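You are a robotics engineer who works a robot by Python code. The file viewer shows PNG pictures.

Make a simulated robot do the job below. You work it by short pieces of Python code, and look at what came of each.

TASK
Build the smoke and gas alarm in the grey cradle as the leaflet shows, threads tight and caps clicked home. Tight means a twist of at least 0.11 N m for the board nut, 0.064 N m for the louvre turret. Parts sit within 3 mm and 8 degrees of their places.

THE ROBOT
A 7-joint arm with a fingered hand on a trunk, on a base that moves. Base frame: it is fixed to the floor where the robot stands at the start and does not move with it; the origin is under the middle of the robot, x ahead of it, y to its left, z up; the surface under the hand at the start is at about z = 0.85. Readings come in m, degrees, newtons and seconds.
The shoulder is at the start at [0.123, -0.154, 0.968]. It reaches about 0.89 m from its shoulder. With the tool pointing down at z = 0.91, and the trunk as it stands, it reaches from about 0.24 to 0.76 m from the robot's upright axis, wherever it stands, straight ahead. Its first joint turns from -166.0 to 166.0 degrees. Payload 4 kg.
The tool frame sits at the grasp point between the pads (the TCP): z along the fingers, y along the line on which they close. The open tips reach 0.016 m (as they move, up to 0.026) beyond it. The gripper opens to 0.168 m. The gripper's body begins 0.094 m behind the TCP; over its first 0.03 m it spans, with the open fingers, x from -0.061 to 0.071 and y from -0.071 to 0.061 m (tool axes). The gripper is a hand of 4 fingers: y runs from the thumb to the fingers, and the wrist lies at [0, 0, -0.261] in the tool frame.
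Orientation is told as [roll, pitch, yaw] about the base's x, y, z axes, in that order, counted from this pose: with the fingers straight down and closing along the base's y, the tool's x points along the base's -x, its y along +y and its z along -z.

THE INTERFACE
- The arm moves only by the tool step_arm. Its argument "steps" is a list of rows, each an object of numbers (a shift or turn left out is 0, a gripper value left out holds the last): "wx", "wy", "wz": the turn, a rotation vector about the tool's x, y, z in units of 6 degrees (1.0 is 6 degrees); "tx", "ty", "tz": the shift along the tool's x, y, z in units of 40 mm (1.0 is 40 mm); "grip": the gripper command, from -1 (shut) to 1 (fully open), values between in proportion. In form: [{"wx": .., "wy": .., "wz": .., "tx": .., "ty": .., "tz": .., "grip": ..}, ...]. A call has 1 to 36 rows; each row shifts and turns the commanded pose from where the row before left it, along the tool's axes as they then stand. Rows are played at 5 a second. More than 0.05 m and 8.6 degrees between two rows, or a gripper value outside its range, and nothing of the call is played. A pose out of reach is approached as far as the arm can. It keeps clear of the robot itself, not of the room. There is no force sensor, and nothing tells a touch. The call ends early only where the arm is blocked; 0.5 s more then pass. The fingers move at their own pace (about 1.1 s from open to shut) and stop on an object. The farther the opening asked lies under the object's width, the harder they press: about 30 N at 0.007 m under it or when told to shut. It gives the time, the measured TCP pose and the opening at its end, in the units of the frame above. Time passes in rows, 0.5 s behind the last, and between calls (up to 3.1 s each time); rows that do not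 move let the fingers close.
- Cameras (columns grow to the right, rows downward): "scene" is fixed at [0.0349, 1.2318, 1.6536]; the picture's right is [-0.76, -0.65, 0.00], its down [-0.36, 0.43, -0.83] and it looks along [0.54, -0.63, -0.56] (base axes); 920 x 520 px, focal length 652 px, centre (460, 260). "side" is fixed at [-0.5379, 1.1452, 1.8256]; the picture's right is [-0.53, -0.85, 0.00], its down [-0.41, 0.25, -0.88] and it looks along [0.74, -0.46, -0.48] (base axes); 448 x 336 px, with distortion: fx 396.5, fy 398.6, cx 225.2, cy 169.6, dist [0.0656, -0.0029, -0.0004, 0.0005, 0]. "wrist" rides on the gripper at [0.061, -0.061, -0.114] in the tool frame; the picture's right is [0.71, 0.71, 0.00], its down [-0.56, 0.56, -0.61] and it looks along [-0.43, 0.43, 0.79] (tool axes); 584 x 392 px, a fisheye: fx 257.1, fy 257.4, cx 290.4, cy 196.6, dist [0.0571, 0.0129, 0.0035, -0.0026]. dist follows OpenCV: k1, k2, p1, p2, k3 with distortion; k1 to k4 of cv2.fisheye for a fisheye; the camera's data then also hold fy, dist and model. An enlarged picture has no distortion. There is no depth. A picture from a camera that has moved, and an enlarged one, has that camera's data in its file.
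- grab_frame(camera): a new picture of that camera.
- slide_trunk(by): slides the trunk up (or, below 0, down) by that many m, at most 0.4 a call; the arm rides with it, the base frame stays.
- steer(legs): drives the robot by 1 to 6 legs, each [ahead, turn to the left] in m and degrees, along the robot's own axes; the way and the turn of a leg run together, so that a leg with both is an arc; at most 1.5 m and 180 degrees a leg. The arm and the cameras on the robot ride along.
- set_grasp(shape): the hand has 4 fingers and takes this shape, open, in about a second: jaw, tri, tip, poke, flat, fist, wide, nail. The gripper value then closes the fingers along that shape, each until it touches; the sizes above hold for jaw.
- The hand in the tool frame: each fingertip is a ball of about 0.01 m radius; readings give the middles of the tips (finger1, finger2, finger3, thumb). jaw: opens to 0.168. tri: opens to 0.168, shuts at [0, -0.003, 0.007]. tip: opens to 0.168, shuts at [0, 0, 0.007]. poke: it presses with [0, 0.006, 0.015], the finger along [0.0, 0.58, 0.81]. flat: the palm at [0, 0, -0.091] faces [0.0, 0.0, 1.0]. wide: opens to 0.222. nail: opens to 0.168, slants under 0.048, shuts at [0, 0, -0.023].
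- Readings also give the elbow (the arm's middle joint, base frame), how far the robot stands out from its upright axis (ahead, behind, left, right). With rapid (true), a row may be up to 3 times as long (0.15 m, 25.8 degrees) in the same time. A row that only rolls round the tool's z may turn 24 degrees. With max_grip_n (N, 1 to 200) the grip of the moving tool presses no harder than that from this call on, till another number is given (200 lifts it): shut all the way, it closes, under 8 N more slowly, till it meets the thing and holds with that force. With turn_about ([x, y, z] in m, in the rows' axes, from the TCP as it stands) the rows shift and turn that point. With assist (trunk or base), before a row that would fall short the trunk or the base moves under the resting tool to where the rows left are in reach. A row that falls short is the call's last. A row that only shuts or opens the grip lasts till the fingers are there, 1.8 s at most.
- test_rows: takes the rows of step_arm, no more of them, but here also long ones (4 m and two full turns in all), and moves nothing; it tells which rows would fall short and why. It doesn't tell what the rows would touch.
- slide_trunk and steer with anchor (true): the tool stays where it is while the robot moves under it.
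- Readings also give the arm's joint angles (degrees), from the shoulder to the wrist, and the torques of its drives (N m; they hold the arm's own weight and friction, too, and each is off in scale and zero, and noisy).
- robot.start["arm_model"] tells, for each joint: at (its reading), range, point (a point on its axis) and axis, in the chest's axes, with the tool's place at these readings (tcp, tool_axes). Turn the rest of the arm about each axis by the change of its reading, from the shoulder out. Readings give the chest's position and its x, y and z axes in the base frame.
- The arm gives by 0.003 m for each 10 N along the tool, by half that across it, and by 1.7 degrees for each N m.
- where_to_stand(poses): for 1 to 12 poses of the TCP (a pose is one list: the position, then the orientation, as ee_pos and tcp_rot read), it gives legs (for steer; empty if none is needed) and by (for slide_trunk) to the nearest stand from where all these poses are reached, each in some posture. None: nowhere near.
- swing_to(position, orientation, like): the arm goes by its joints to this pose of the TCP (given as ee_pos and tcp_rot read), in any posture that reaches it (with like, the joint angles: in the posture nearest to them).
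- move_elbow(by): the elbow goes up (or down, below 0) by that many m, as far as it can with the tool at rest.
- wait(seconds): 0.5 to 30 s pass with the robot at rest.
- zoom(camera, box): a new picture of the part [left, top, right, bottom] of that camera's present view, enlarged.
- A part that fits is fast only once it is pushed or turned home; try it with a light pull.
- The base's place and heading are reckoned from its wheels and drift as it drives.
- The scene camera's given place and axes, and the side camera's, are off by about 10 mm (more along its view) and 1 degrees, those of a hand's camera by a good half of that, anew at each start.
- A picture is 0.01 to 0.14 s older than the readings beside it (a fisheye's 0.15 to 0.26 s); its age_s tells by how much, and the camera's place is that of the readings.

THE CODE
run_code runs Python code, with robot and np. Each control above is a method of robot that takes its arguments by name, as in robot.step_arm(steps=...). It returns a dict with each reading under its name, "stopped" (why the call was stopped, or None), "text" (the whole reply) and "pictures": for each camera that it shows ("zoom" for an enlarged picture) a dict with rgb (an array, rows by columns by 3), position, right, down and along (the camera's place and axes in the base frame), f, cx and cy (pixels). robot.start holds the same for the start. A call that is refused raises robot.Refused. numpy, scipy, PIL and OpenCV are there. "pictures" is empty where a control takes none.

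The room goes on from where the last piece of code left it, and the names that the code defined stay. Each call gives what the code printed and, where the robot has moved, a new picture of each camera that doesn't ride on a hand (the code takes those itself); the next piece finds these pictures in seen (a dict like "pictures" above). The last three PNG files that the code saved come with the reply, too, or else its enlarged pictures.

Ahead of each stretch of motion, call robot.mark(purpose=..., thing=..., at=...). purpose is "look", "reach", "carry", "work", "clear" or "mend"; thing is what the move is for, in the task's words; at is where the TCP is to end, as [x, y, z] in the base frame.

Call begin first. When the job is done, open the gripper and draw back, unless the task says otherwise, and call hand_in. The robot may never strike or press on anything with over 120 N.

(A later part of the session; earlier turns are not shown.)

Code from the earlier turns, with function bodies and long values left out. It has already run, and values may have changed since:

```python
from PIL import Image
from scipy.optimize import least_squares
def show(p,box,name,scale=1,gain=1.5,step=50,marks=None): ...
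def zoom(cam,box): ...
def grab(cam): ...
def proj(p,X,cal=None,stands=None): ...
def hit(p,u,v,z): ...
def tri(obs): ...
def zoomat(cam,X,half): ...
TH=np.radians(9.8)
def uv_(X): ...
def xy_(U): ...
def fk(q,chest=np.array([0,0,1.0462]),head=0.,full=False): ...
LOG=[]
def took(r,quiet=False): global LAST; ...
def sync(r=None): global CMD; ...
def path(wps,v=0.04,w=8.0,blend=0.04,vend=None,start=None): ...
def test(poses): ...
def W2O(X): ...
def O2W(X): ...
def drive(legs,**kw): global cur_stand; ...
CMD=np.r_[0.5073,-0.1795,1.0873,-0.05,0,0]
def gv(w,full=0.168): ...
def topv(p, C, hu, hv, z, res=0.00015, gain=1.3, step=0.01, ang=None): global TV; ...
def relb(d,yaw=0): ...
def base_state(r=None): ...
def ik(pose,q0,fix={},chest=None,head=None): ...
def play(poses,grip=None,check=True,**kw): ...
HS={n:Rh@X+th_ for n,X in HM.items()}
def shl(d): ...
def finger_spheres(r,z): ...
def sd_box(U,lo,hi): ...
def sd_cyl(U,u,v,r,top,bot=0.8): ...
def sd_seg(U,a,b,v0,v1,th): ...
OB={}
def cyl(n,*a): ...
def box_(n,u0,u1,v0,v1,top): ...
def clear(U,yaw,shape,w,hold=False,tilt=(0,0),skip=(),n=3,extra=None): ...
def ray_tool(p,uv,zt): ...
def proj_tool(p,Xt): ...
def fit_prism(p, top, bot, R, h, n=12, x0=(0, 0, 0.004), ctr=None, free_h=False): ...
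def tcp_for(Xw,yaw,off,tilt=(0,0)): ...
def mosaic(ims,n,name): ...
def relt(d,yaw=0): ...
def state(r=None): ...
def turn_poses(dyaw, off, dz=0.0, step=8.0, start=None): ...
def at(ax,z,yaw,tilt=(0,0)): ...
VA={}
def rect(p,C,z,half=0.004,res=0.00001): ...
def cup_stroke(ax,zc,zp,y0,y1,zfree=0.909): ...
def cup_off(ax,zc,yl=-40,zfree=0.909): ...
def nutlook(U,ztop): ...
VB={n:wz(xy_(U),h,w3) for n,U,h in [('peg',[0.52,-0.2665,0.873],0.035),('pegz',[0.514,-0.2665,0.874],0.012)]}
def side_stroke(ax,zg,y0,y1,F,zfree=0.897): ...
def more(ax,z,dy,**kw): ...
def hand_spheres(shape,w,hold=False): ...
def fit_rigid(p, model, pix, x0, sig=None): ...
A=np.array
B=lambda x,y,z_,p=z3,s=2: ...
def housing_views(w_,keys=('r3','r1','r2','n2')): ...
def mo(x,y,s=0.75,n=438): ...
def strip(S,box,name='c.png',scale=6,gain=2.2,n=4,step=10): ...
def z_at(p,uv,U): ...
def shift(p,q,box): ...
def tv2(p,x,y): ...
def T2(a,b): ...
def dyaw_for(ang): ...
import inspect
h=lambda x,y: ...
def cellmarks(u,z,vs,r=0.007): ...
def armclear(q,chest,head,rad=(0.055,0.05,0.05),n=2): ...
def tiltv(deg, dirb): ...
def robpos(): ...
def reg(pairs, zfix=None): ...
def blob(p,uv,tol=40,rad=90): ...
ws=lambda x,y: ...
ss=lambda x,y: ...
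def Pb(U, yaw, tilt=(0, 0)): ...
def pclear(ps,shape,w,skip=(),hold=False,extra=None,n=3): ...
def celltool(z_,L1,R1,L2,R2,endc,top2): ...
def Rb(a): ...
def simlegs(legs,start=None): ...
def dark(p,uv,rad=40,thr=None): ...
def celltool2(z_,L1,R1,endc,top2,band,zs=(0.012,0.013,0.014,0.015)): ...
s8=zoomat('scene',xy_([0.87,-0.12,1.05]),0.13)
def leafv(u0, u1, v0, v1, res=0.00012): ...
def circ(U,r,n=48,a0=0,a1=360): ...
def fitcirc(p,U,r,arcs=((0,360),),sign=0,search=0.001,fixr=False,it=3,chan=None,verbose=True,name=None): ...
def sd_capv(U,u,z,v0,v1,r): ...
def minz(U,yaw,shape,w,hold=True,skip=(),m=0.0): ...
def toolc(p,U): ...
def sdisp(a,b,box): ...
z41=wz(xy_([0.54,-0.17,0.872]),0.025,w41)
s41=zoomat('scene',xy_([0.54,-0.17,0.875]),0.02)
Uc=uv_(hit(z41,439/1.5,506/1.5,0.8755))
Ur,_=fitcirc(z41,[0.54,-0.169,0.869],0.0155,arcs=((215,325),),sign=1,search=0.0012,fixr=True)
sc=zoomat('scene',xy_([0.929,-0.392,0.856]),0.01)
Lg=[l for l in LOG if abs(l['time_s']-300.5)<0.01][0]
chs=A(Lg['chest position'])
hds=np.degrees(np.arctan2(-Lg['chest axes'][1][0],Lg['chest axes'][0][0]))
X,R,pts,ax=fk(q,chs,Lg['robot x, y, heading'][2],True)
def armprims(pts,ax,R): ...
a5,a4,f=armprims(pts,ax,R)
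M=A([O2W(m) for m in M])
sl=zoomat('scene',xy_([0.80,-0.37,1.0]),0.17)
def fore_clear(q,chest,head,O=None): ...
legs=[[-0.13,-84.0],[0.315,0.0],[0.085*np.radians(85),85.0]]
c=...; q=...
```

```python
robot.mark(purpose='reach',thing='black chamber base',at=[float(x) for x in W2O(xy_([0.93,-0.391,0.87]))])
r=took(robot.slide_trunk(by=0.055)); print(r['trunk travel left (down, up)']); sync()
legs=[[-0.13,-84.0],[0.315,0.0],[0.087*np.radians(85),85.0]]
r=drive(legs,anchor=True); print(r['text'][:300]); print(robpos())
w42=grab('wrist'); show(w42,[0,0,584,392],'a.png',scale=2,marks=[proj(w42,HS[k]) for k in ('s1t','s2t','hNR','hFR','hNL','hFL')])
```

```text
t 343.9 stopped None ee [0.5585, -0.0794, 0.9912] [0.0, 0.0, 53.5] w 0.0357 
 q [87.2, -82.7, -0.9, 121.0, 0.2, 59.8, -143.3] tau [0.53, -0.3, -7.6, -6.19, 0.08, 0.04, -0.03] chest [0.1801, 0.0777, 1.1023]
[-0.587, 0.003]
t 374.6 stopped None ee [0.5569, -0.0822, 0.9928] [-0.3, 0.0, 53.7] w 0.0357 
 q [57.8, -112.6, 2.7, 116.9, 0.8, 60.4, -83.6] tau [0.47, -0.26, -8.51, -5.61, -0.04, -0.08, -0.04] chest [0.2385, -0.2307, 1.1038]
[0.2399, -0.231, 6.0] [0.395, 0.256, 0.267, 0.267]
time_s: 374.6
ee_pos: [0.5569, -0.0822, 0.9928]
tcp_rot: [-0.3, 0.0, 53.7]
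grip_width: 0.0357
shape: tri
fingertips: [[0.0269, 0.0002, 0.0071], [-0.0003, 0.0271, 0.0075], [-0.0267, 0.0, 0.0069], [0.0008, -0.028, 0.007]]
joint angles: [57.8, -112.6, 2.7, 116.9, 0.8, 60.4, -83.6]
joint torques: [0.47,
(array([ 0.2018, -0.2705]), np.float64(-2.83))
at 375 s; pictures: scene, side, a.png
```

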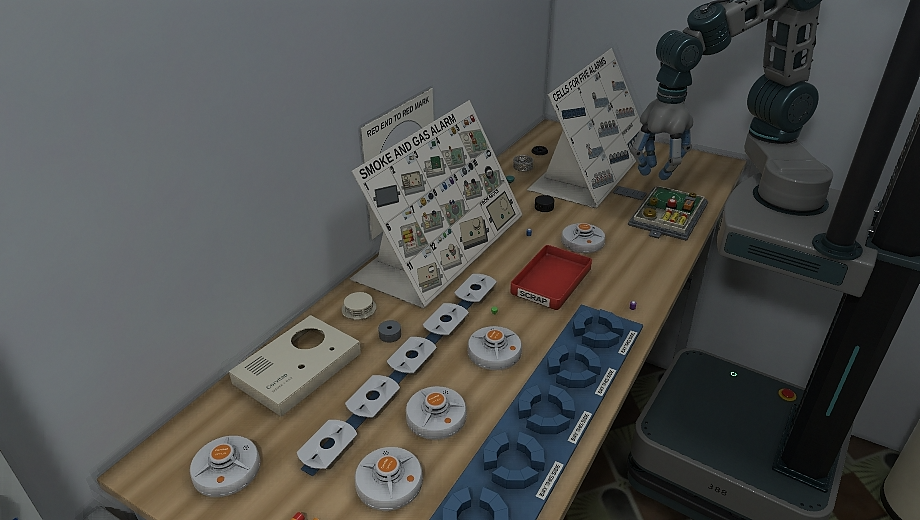

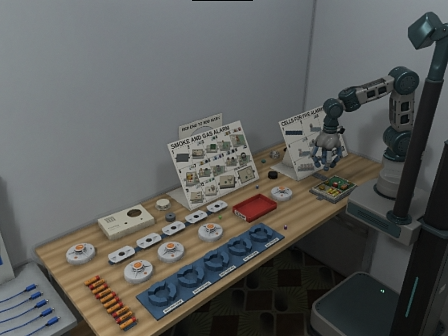

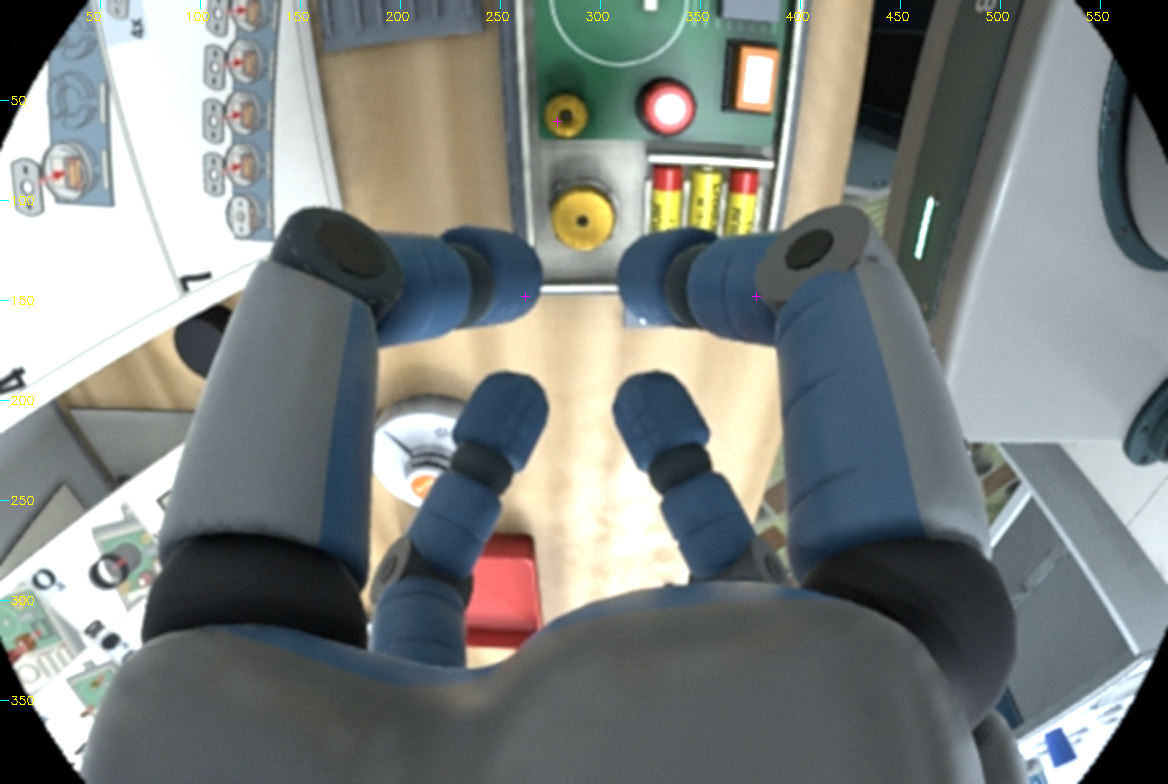

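```python
def wzp(x,y,r=14): return zoom('wrist',[x/2-r,y/2-r,x/2+r,y/2+r])
Vs=[wzp(566,116),wzp(583,220),wzp(669,108,18),wzp(757,80,22),wzp(425,487,20),wzp(530,535,14)]
K=[HS['s1t'],xy_([0.5404,-0.1695,0.8765]),xy_([0.5049,-0.2228,0.890]),xy_([0.4695,-0.2376,0.8866])]
mosaic([show(v,[0,0,584,584],None,scale=0.75,step=100,marks=[proj(v,K[i])] if i<4 else None) for i,v in enumerate(Vs)],3,'a.png')
sa=zoomat('scene',xy_([0.64,0.02,0.88]),0.05); show(sa,[0,0,920,520],'b.png',scale=1.5)
```

```text
at 375 s; pictures: a.png, b.png
```

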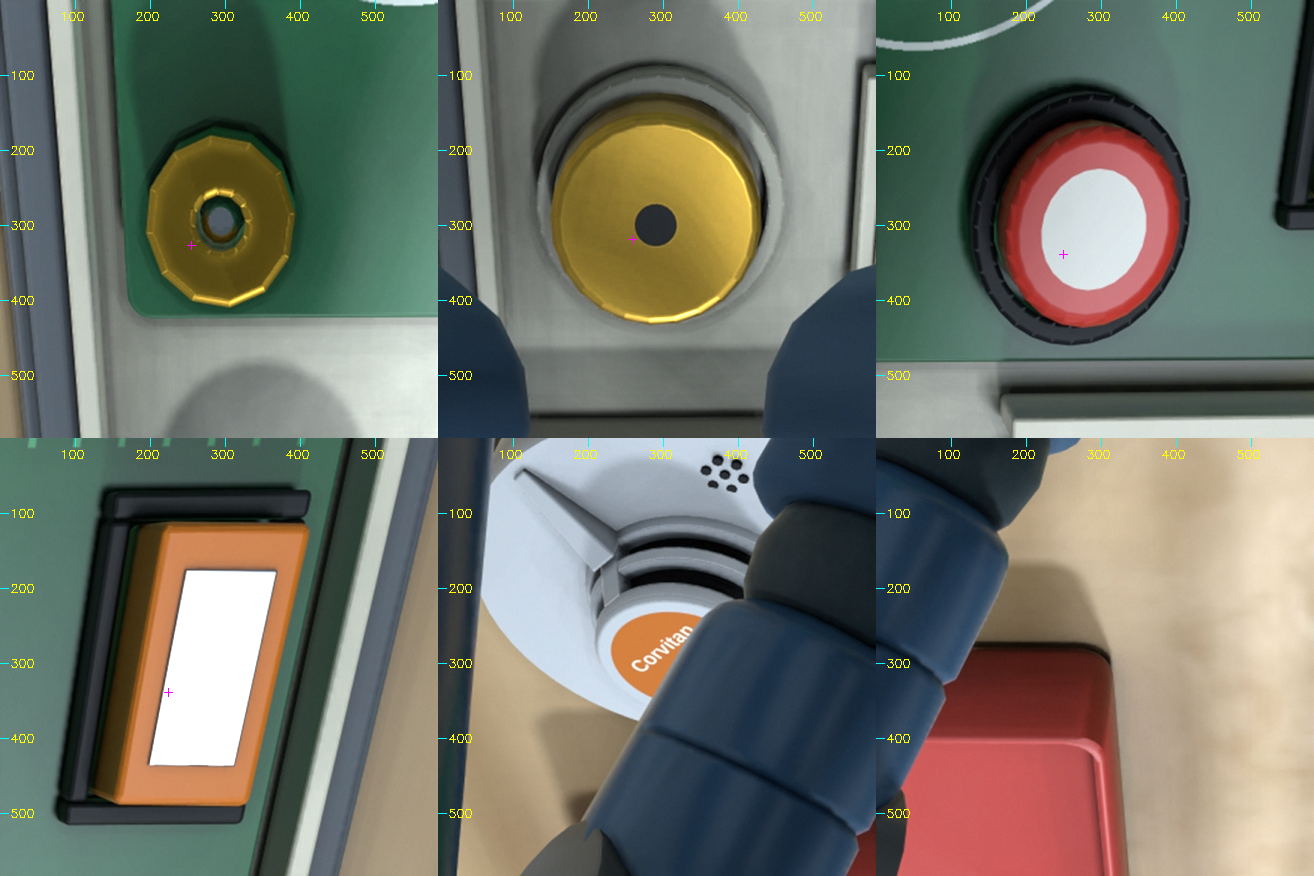

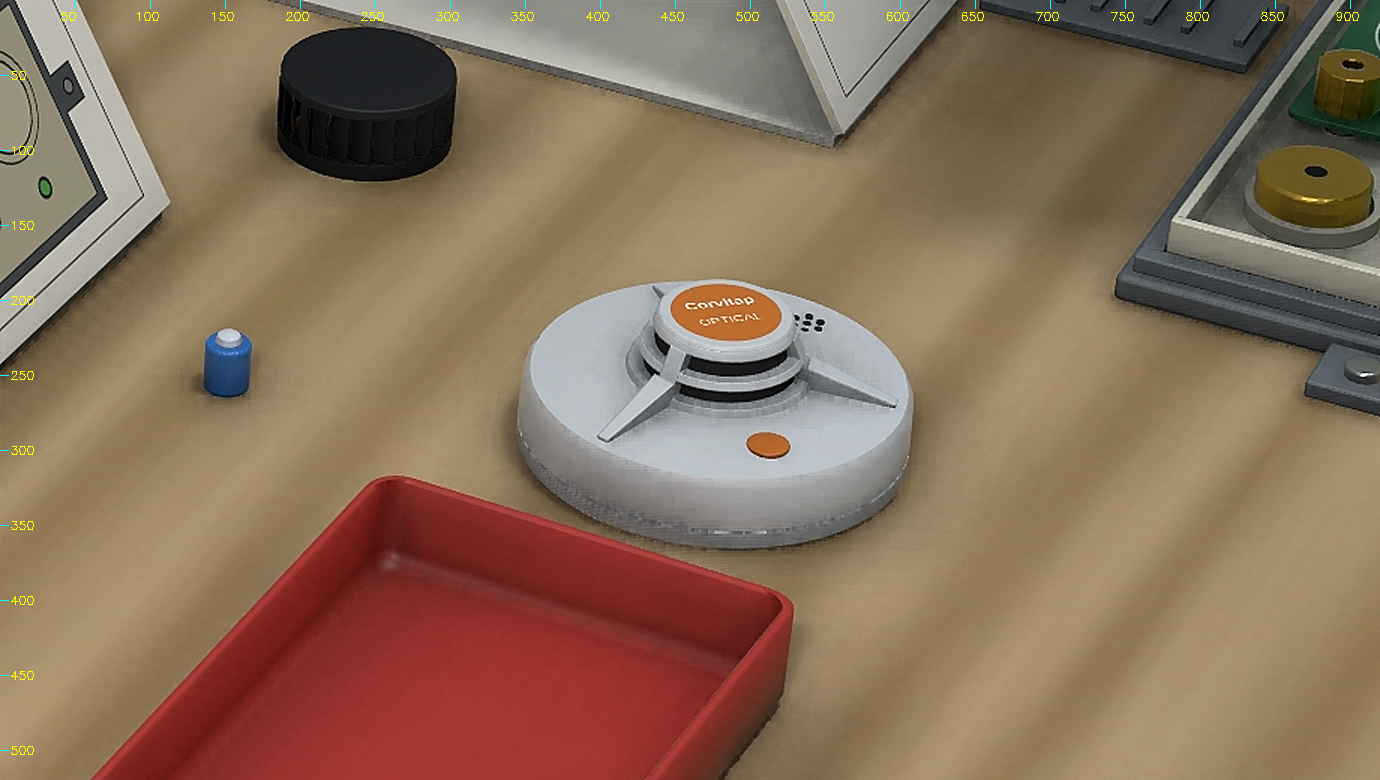

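```python
reg([(K[0],Vs[0],mo(221,220)),(K[1],Vs[1],mo(655,225)),(K[2],Vs[2],mo(1094,229)),(K[3],Vs[3],mo(213,668)),[(Vs[4],mo(725,473)),(sa,A([809,323])/1.5)]])
wp=[Pb([0.66,-0.27,1.10],45),Pb([0.77,-0.345,1.175],40),Pb([0.865,-0.378,1.165],40),Pb([0.915,-0.388,1.07],40),Pb([0.929,-0.391,0.98],40),Pb([0.930,-0.391,0.905],40)]
ps=path(wp,v=0.035,w=8,blend=0.045); print(len(ps),pclear(ps,'jaw',0.04,n=4),pclear(ps[-6:],'jaw',0.054,n=4)); r=test(ps)
ch,hd=base_state(); 
for Q in ps[8::2]:
    q,e=ik(Q,A([10,-10,50,40,0,90,-120.]),fix={4:0},chest=ch,head=hd); print(uv_(O2W(Q[:3])).round(3),q.round(0),round(e,2))
```

```text
stand [ 4.4 -2.3] 0.98 res [-0.6  0.2  0.5  0.4  0.2  0.4  0.8 -0.5  0.9  0.2 -1.2 -0.4]
[array([ 0.63  , -0.0353,  0.8737])]
(array([ 0.2056, -0.2681]), np.float64(-2.82))
22 [(19.7, 'L2', 'f13', 15), (27.4, 'chamber', 'f19', 21), (29.6, 'back', 'f33', 21), (36.0, 'L2s', 'f13', 21)] [(25.9, 'back', 'f33', 5), (28.7, 'chamber', 'f19', 5), (31.4, 'L2', 'f13', 0), (33.0, 'L2s', 'f13', 5)]
every row is in reach
fingertips at the last pose, as now bent (base frame): [[0.953, -0.258, 0.899], [0.957, -0.22, 0.899], [0.995, -0.224, 0.899], [0.992, -0.263, 0.899]]
[ 0.73  -0.318  1.148] [  18.  -23.   -2.   91.    0.   91. -120.] 0.03
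[ 0.786 -0.35   1.171] [  17.  -17.   12.   69.    0.   99. -124.] 0.03
[ 0.851 -0.373  1.162] [  15.  -11.   31.   44.    0.  106. -127.] 0.03
[ 0.894 -0.384  1.11 ] [  13.   -8.   42.   35.    0.  103. -128.] 0.03
[ 0.918 -0.389  1.045] [  14.   -9.   47.   41.    0.   93. -128.] 0.02
[ 0.928 -0.391  0.976] [  16.  -11.   49.   50.    0.   81. -128.] 0.02
[ 0.93  -0.391  0.917] [  17.  -13.   53.   56.    0.   72. -127.] 0.02
at 375 s; pictures: scene, side
```

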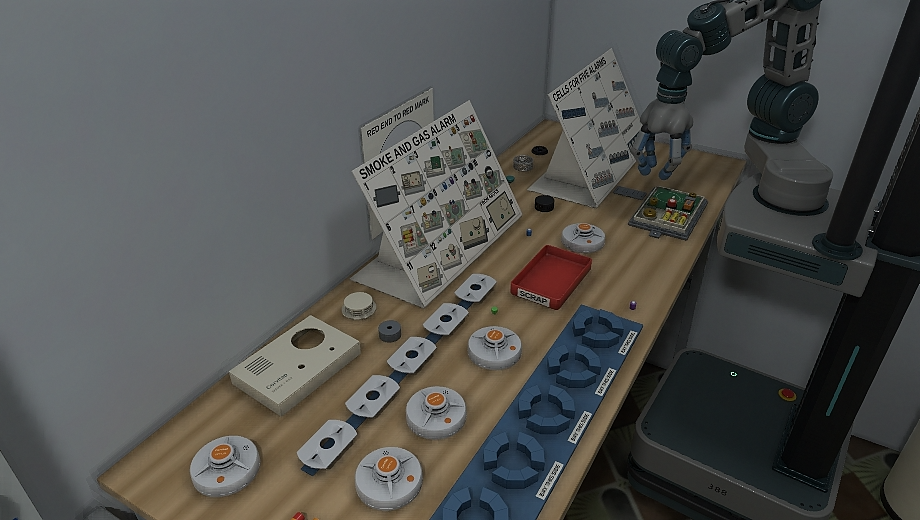

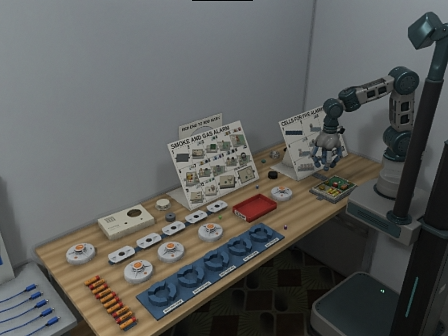

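```python
wp=[Pb([0.66,-0.27,1.10],45),Pb([0.77,-0.345,1.175],40),Pb([0.868,-0.378,1.167],40),Pb([0.919,-0.388,1.07],40),Pb([0.929,-0.391,0.98],40),Pb([0.930,-0.391,0.915],40)]
ps=path(wp,v=0.03,w=8,blend=0.045); print(len(ps),pclear(ps,'jaw',0.036,n=3))
r=play(ps,grip=[gv(0.036)]*(len(ps)-5)+[gv(0.054)]*5); state()
ch,hd=base_state(); q=A(r['joint angles']); print('forearm clearance now',fore_clear(q,ch,hd))
q2,e=ik(Pb([0.93,-0.391,0.869],40),q,fix={0:q[0]},chest=ch,head=hd); print(q2.round(0),e,fore_clear(q2,ch,hd))
w43=grab('wrist'); z43=zoom('wrist',[241,85,341,185]); show(z43,[0,0,584,584],'a.png',scale=2,gain=1.5)
sl=zoomat('scene',xy_([0.85,-0.37,1.03]),0.17); show(sl,[0,0,920,520],'b.png',scale=1.6,gain=1.6)
```

```text
26 [(23.7, 'L2', 'f13', 18), (30.8, 'back', 'f33', 25), (37.3, 'chamber', 'f19', 25)]
t 380.4 stopped None ee [0.973, -0.2427, 0.9145] [0.1, 0.0, 39.0] w 0.0535 
 q [28.9, -28.0, 57.1, 47.9, -0.3, 75.0, -123.7] tau [0.09, 0.01, -18.16, -5.93, -0.07, -0.12, -0.01] chest [0.2384, -0.2308, 1.1021]
 meas-cmd mm [-1.6 -1.4 -0.5] deg [-0.02  0.08  0.06]
tips [[36.2, 0.0, 6.2], [-0.2, 36.2, 7.3], [-35.7, -0.4, 6.5], [0.6, -37.3, 6.8]]
forearm clearance now [312, 47]
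[  29.  -28.   60.   51.   -0.   69. -124.] 1.200469704638145e-05 [309, 14]
at 380 s; pictures: scene, side, a.png, b.png
```

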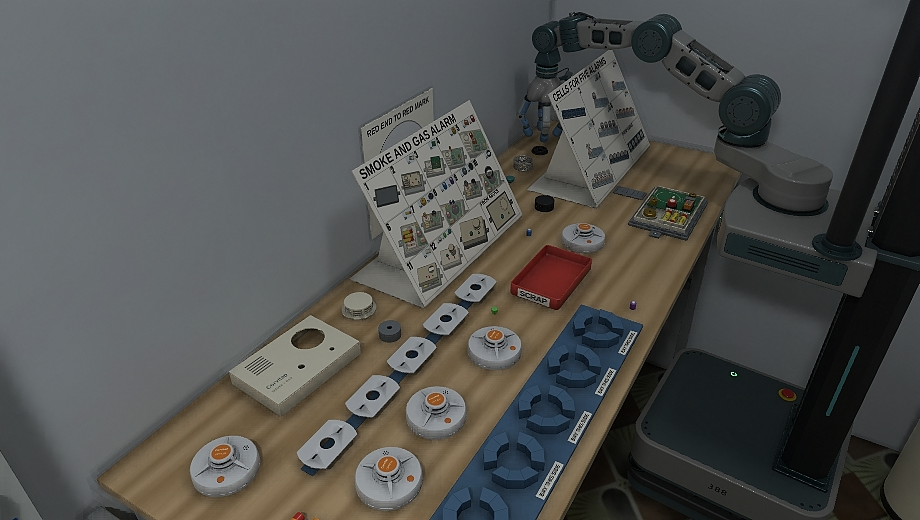

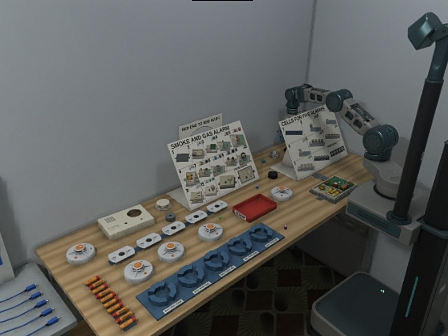

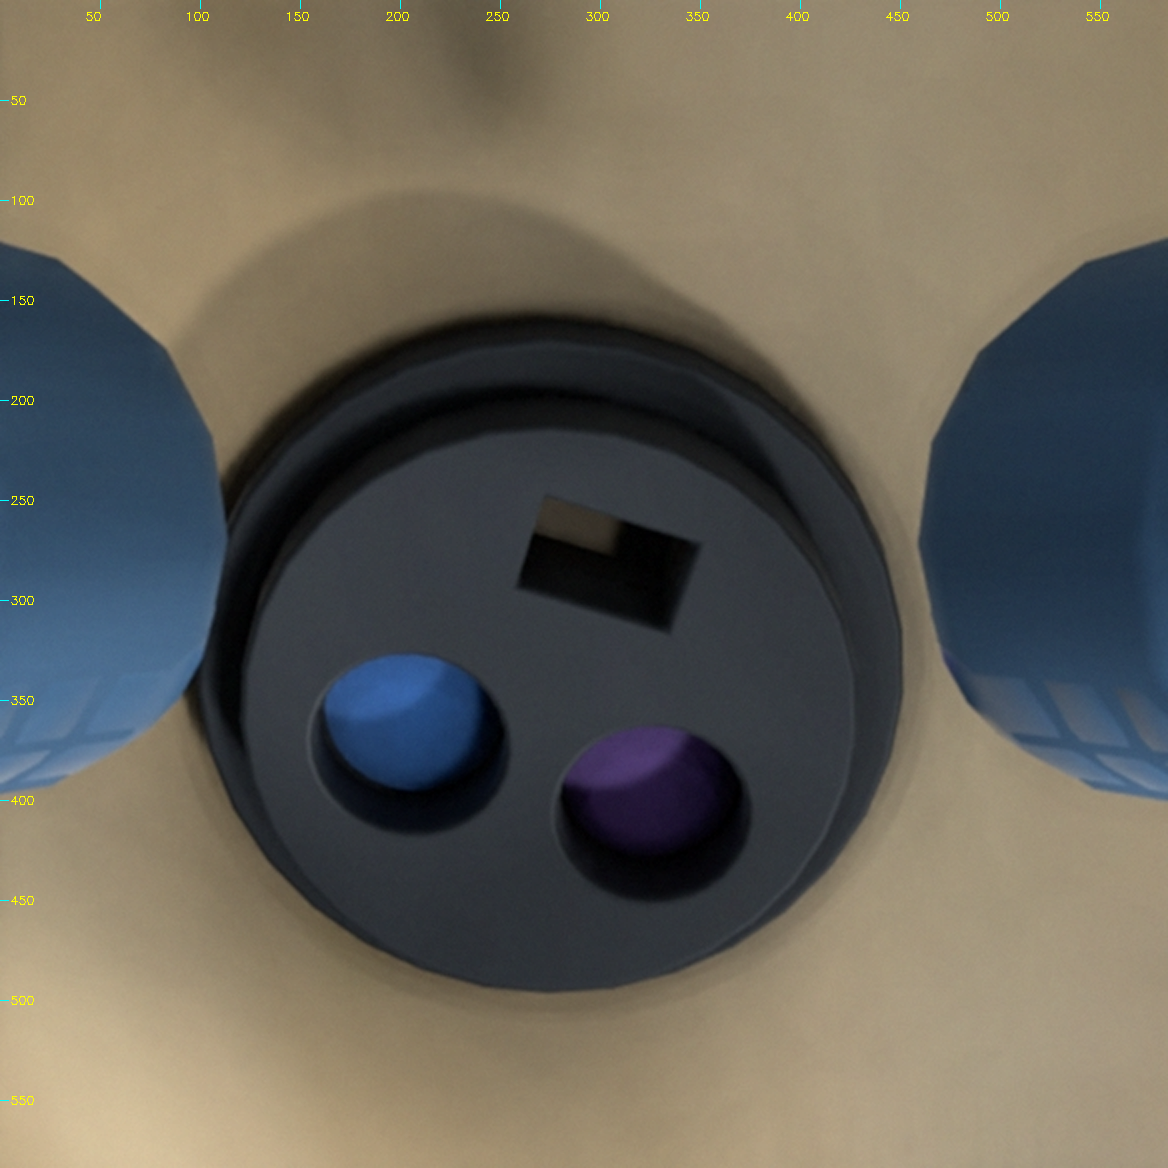

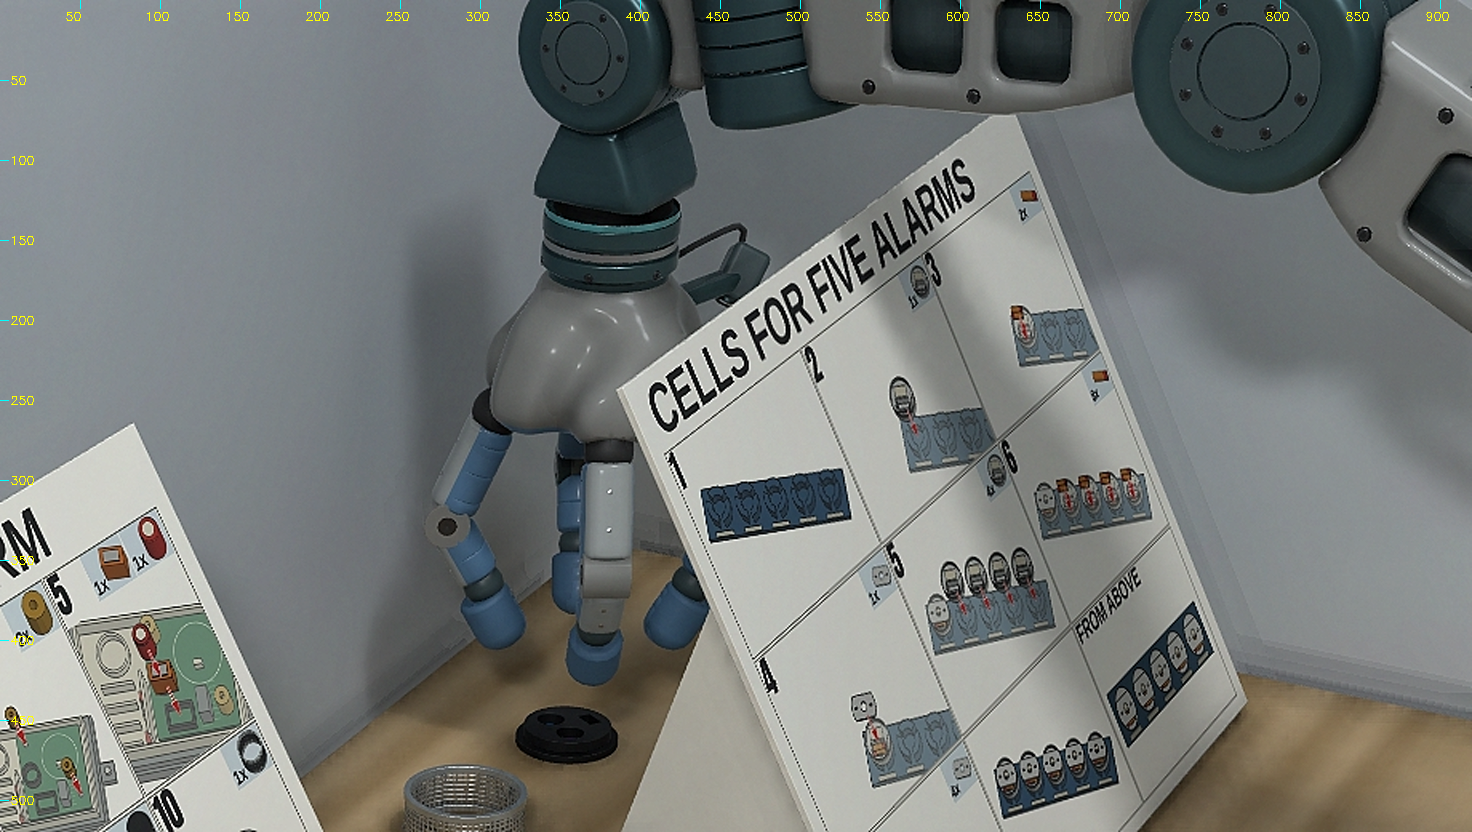

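```python
zt=0.8605
U0=uv_(hit(z43,*h(548,710),zt)); print(U0)
camdir=255
Ub,rb=fitcirc(z43,U0,0.0198,arcs=((camdir+110,camdir+250),),sign=-1,search=0.0015) if False else (None,None)
pts=[(548,428),(243,710),(856,715),(552,992),(330,510),(765,508),(330,905),(775,905)]
E=A([uv_(hit(z43,*h(*p),zt))[:2] for p in pts]); so=least_squares(lambda x:np.linalg.norm(E-x[:2],axis=1)-x[2],[*U0[:2],0.02]); Ub=np.r_[so.x[:2],zt]; print('boss',Ub,so.x[2]*2000,(so.fun*1000).round(2))
Ub,rb=fitcirc(z43,Ub,so.x[2],search=0.0005)
SL=A([uv_(hit(z43,*h(*p),zt))[:2] for p in [(546,494),(701,544),(669,634),(517,586)]]); cs=SL.mean(0); print('slot',(cs-Ub[:2])*1000,np.linalg.norm(cs-Ub[:2])*1000,'size',np.linalg.norm(SL-np.roll(SL,1,0),axis=1)*1000,'dir',np.degrees(np.arctan2(*(cs-Ub[:2])[::-1])),'long edge',np.degrees(np.arctan2(*((SL[1]-SL[0])+(SL[2]-SL[3]))[::-1])))
Hb,r1=fitcirc(z43,uv_(hit(z43,*h(408,743),zt)),0.0064,search=0.0005); Hp,r2=fitcirc(z43,uv_(hit(z43,*h(652,814),zt)),0.0064,search=0.0005)
print('holes',(Hb-Ub)*1000,(Hp-Ub)*1000,np.degrees(np.arctan2(*(Hp-Hb)[1::-1])))
for z in (0.8545,0.8555,0.8565): 
    E=A([uv_(hit(z43,*h(*p),z))[:2] for p in [(548,342),(901,640),(203,640),(330,415),(770,420)]]); so=least_squares(lambda x:np.linalg.norm(E-x[:2],axis=1)-x[2],[*U0[:2],0.02]); print(z,(so.x[:2]-Ub[:2])*1000,so.x[2]*2000)
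print('in tool',toolc(z43,Ub)); print(tri([(z43,h(608,564)),(sc,A([482.0,249]))]))
for V,k in ((VA,'peg'),(VB,'peg')):
    p=V[k]; U0=[0.5255,-0.2665,0.8723]; fitcirc(p,U0,0.0278,sign=-1,search=0.002)
print([uv_(hit(VA['peg'],*p,0.8763)).round(4) for p in [(242,237),(321,234),(321,273),(244,277)]])
print([uv_(hit(VB['pegz'],p[0]-1168,p[1],0.8763)).round(4) for p in [(1462,240),(1536,247),(1503,403),(1430,398)]])
```

```text
[ 0.93141319 -0.3867385   0.8605    ]
boss [ 0.93161962 -0.3854132   0.8605    ] 40.27581490869837 [-0.02 -0.05 -0.12  0.03  0.07  0.04 -0.05  0.09]
c [ 0.93174 -0.38536  0.8605 ] D mm 40.13 med res 0.081 inl 0.72
slot [ -6.62944941 -10.0083948 ] 12.004897578789063 size [ 6.3267911  10.24435084  6.33315552 10.2378896 ] dir -123.52004828030212 long edge 146.54996157402212
c [ 0.94086 -0.38655  0.8605 ] D mm 13.03 med res 0.05 inl 0.89
c [ 0.92666 -0.37746  0.8605 ] D mm 13.07 med res 0.068 inl 0.86
holes [ 9.12137771 -1.19414369  0.        ] [-5.07299211  7.89220865  0.        ] 147.3751570673076
0.8545 [-0.06890503  0.23453114] 46.989644018893465
0.8555 [-0.20015343 -0.22779862] 46.7192028056633
0.8565 [-0.33140181 -0.69012855] 46.44876140151712
in tool [-5.3   2.69 53.48]
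(array([ 0.9786288 , -0.23341852,  0.86298356]), [np.float64(0.27), np.float64(3.03)])
c [ 0.52414 -0.2675   0.8723 ] D mm 55.94 med res 0.041 inl 1.0
c [ 0.52449 -0.26627  0.8723 ] D mm 55.74 med res 0.036 inl 1.0
[array([ 0.509 , -0.2719,  0.8763]), array([ 0.5093, -0.2628,  0.8763]), array([ 0.515 , -0.2627,  0.8763]), array([ 0.5148, -0.2717,  0.8763])]
[array([ 0.5151, -0.2708,  0.8763]), array([ 0.5103, -0.2708,  0.8763]), array([ 0.51  , -0.2616,  0.8763]), array([ 0.5148, -0.2615,  0.8763])]
at 380 s; pictures: none, as the robot has not moved
```

```python
r=took(robot.move_elbow(by=0.015)); print(r['elbow']); q=A(r['joint angles']); ch,hd=base_state()
q2,e=ik(relt([-0.0053,0.0027,0.0455]),q,fix={0:q[0]},chest=ch,head=hd); print(q2.round(0),e,fore_clear(q2,ch,hd)); print((A(r['ee_pos'])-CMD[:3])*1000)
z44=zoom('wrist',[241,85,341,185]); s_=shift(z43,z44,[150,200,420,480]); print(s_)
Ub2,_=fitcirc(z44,uv_(hit(z44,*(proj(z43,xy_(Ub))+s_[0]),0.8605)),0.02005,search=0.0005,fixr=True); ct=toolc(z44,Ub2); print(ct)
```

```text
t 381.2 stopped None ee [0.9731, -0.2429, 0.9149] [0.1, -0.1, 39.0] w 0.0535 
 q [22.6, -19.9, 54.3, 52.9, -0.4, 72.8, -125.4] tau [0.32, -0.83, -17.68, -6.24, 0.04, -0.07, -0.06] chest [0.2383, -0.2311, 1.1025]
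[0.6919, -0.2569, 1.2257]
[  23.  -21.   59.   54.   -0.   67. -125.] 4.883870644931037e-06 [304, 18]
[-1.49357737 -1.60850294 -0.1       ]
(array([ 1.3 , -8.51]), 0.996)
c [ 0.93135 -0.38641  0.8605 ] D mm 40.1 med res 0.07 inl 0.74
[-4.43  2.14 53.97]
at 381 s; pictures: scene, side, 1051_zoom.png
```

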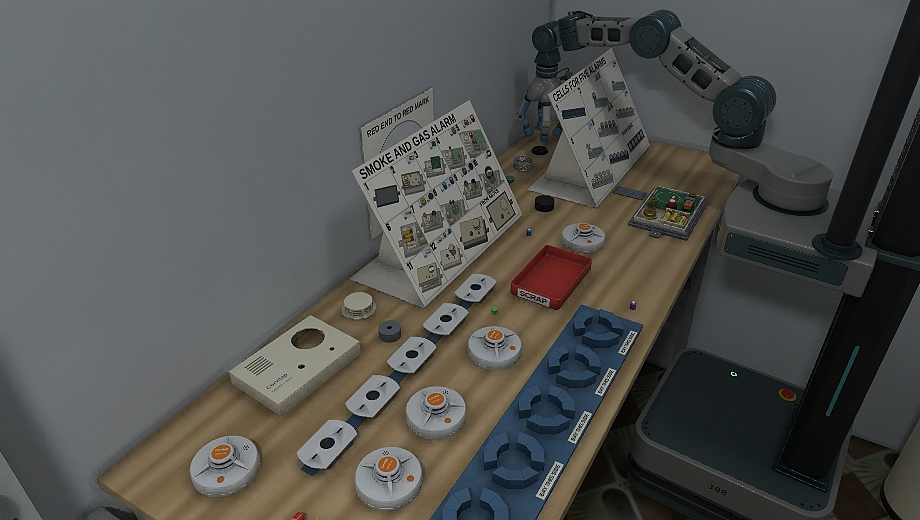

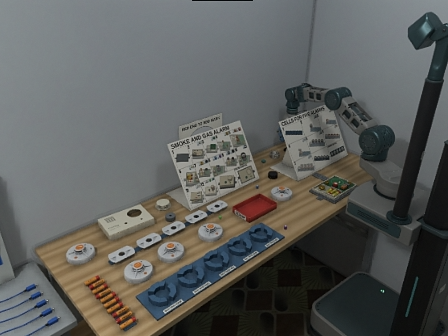

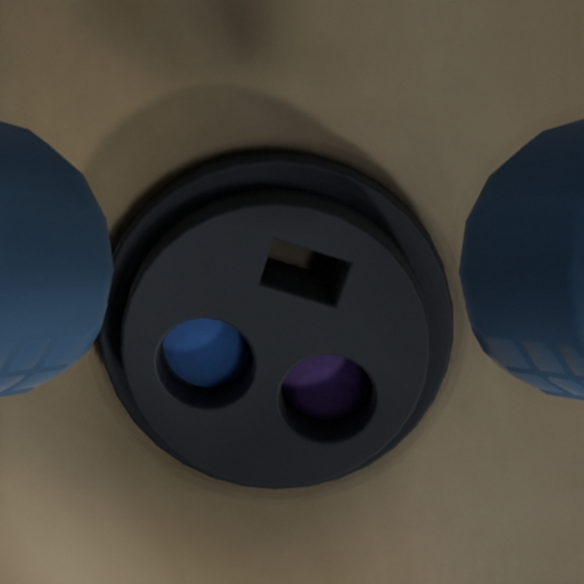

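```python
sl0=zoomat('scene',xy_([0.82,-0.30,1.1]),0.06)
a=relt([-0.0045,0.0022,0.025]); g=relt([-0.0045,0.0022,0.0445])
r=play(path([a,g],v=0.009,blend=0.005),grip=gv(0.052)); state(); ch,hd=base_state(); print(fore_clear(A(r['joint angles']),ch,hd))
z45=zoom('wrist',[231,105,351,225]); show(z45,[0,0,584,584],'a.png',scale=2,gain=1.5)
sl=zoomat('scene',xy_([0.82,-0.30,1.1]),0.06); show(sl,[0,0,920,520],'b.png',scale=1.4,gain=1.6)
sf=zoomat('scene',xy_([0.93,-0.39,0.86]),0.02); show(sf,[360,160,560,320],'c.png',scale=5,gain=2)
```

```text
t 383.1 stopped None ee [0.9772, -0.2373, 0.8702] [0.1, 0.0, 39.1] w 0.0515 
 q [22.5, -20.2, 58.6, 54.1, -0.2, 67.3, -125.1] tau [0.09, 0.01, -17.76, -6.26, 0.03, -0.11, -0.01] chest [0.2383, -0.2308, 1.1025]
 meas-cmd mm [ 0.5 -0.6 -0.3] deg [0.08 0.08 0.06]
tips [[34.9, 0.5, 7.1], [0.0, 34.7, 6.6], [-35.7, -0.4, 6.5], [0.3, -35.3, 7.0]]
[306, 19]
at 383 s; pictures: scene, side, a.png, b.png, c.png
```

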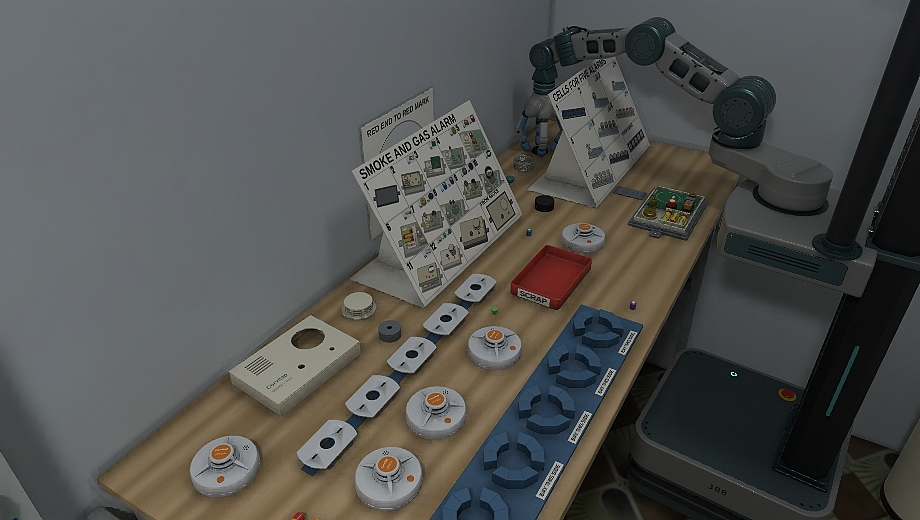

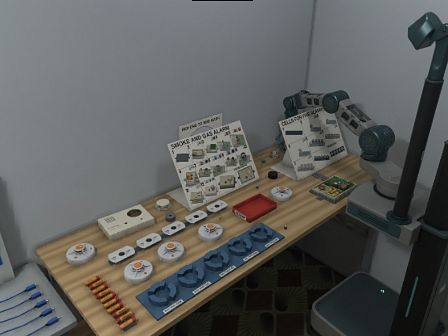

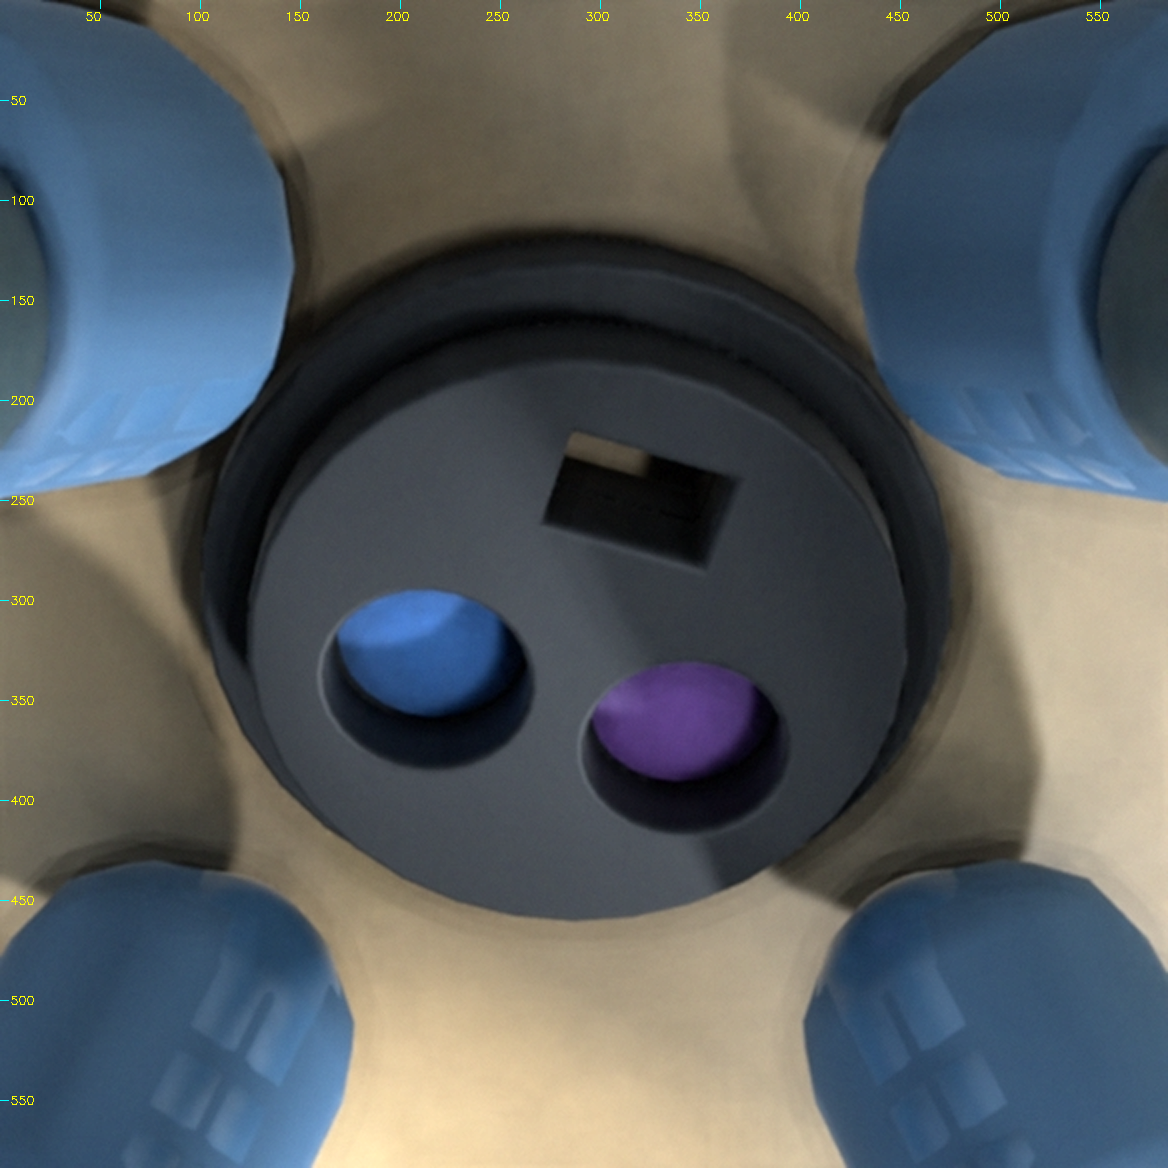

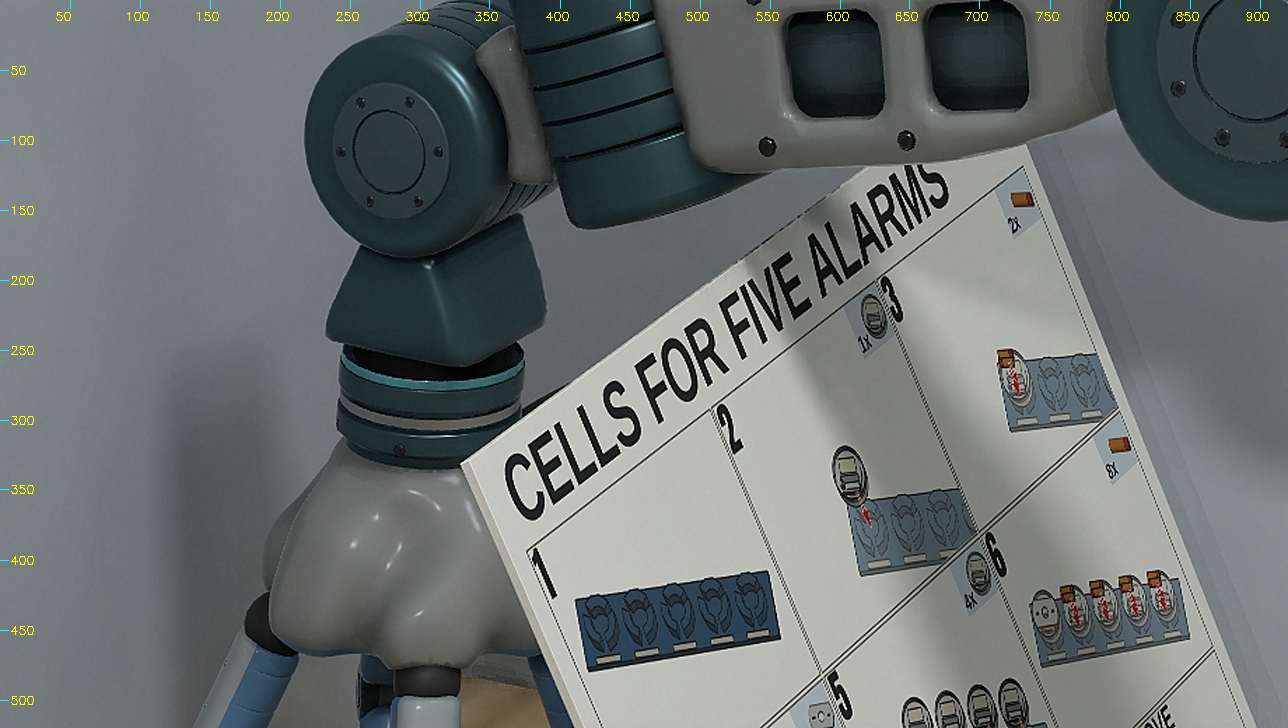

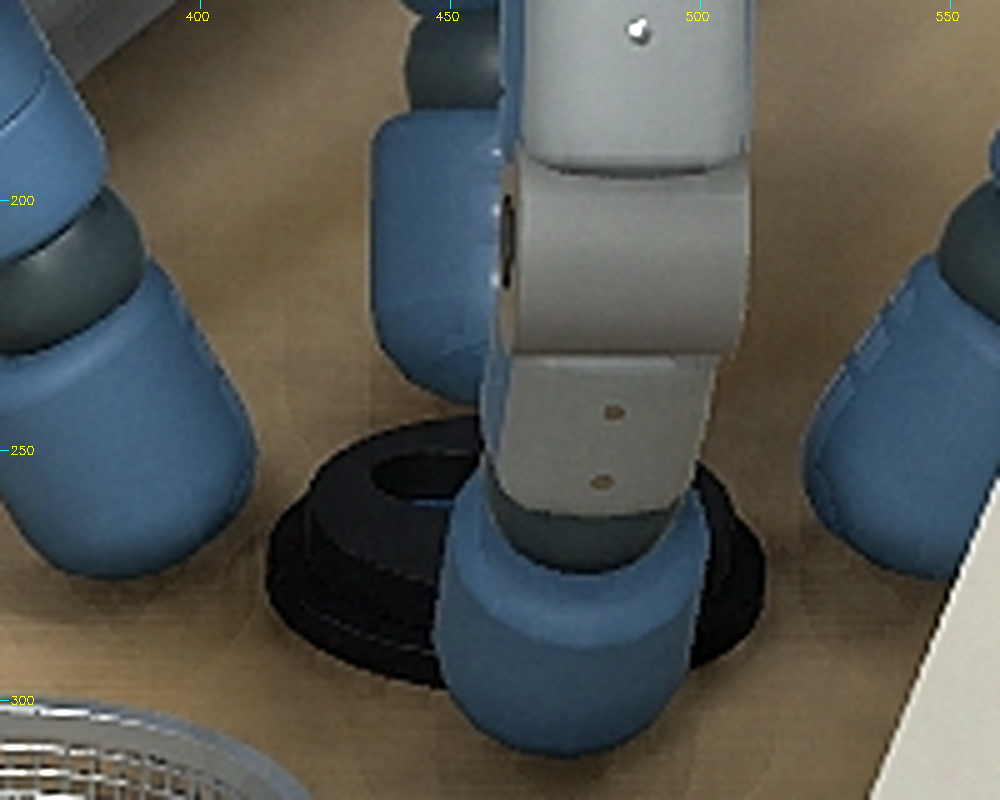

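```python
def slotfit(p,pix):
    out=[]
    return out
for z in (0.8600,0.8610,0.8620):
    a,ra=fitcirc(z44,[Ub2[0],Ub2[1],z] if False else uv_(hit(z44,*proj(z44,xy_(Ub2)),z)),0.02,search=0.0005,verbose=False)
    b,rb=fitcirc(z45,uv_(hit(z45,*h(578,640),z))+0,0.02,search=0.0012,verbose=False); b,rb=fitcirc(z45,b,rb,search=0.0005,verbose=False)
    print(z,'D',round(ra*2000,2),round(rb*2000,2),'diff',((b-a)*1000).round(2),'tool',toolc(z45,b))
```

```text
0.86 D 40.34 40.44 diff [ 0.68 -0.48  0.  ] tool [ 0.48 -0.51 10.5 ]
0.861 D 40.09 41.56 diff [1.23 0.15 0.  ] tool [ 0.04 -0.57  9.51]
0.862 D 39.84 41.28 diff [1.23 0.01 0.  ] tool [ 0.48 -1.04  8.5 ]
at 383 s; pictures: none, as the robot has not moved
```

```python
g=relt([0.0002,-0.0002,0.0017])
r=play([g,g,g],grip=[gv(0.052),-1,-1],max_grip_n=6); state()
robot.mark(purpose='carry',thing='black chamber base',at=[float(x) for x in W2O(xy_([0.5243,-0.2668,0.894]))])
r=play(path([relb([0,0,0.016])],v=0.005)); state()
z46=zoom('wrist',[231,105,351,225]); show(z46,[0,0,584,584],'a.png',scale=2,gain=1.6)
sf=zoomat('scene',xy_([0.93,-0.39,0.86]),0.02); show(sf,[360,160,560,320],'c.png',scale=5,gain=2)
```

```text
t 384.4 stopped None ee [0.9754, -0.2384, 0.8701] [0.0, -0.1, 39.1] w 0.034 
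 q [22.7, -20.4, 58.5, 54.5, -0.2, 67.0, -125.1] tau [0.26, -0.11, -17.1, -5.3, -0.16, 0.0, -0.01] chest [0.2382, -0.2309, 1.1026]
 meas-cmd mm [-1.3 -1.4  1.3] deg [ 0.08  0.06 -0.08]
tips [[25.9, 0.1, 5.8], [0.7, 28.0, 6.8], [-28.2, 0.2, 7.3], [0.4, -25.2, 7.2]]
t 385.9 stopped None ee [0.9765, -0.2377, 0.8853] [0.0, 0.0, 39.0] w 0.0144 
 q [22.3, -20.0, 57.2, 53.7, -0.2, 69.1, -125.2] tau [-0.12, 0.09, -17.51, -6.37, -0.03, -0.01, -0.01] chest [0.2383, -0.2309, 1.1025]
 meas-cmd mm [-0.2 -0.7  0.5] deg [-0.02  0.    0.  ]
tips [[17.9, -0.4, 7.2], [0.1, 18.0, 7.5], [-17.9, -0.8, 7.3], [0.0, -15.3, 6.9]]
at 386 s; pictures: scene, side, a.png, c.png
```

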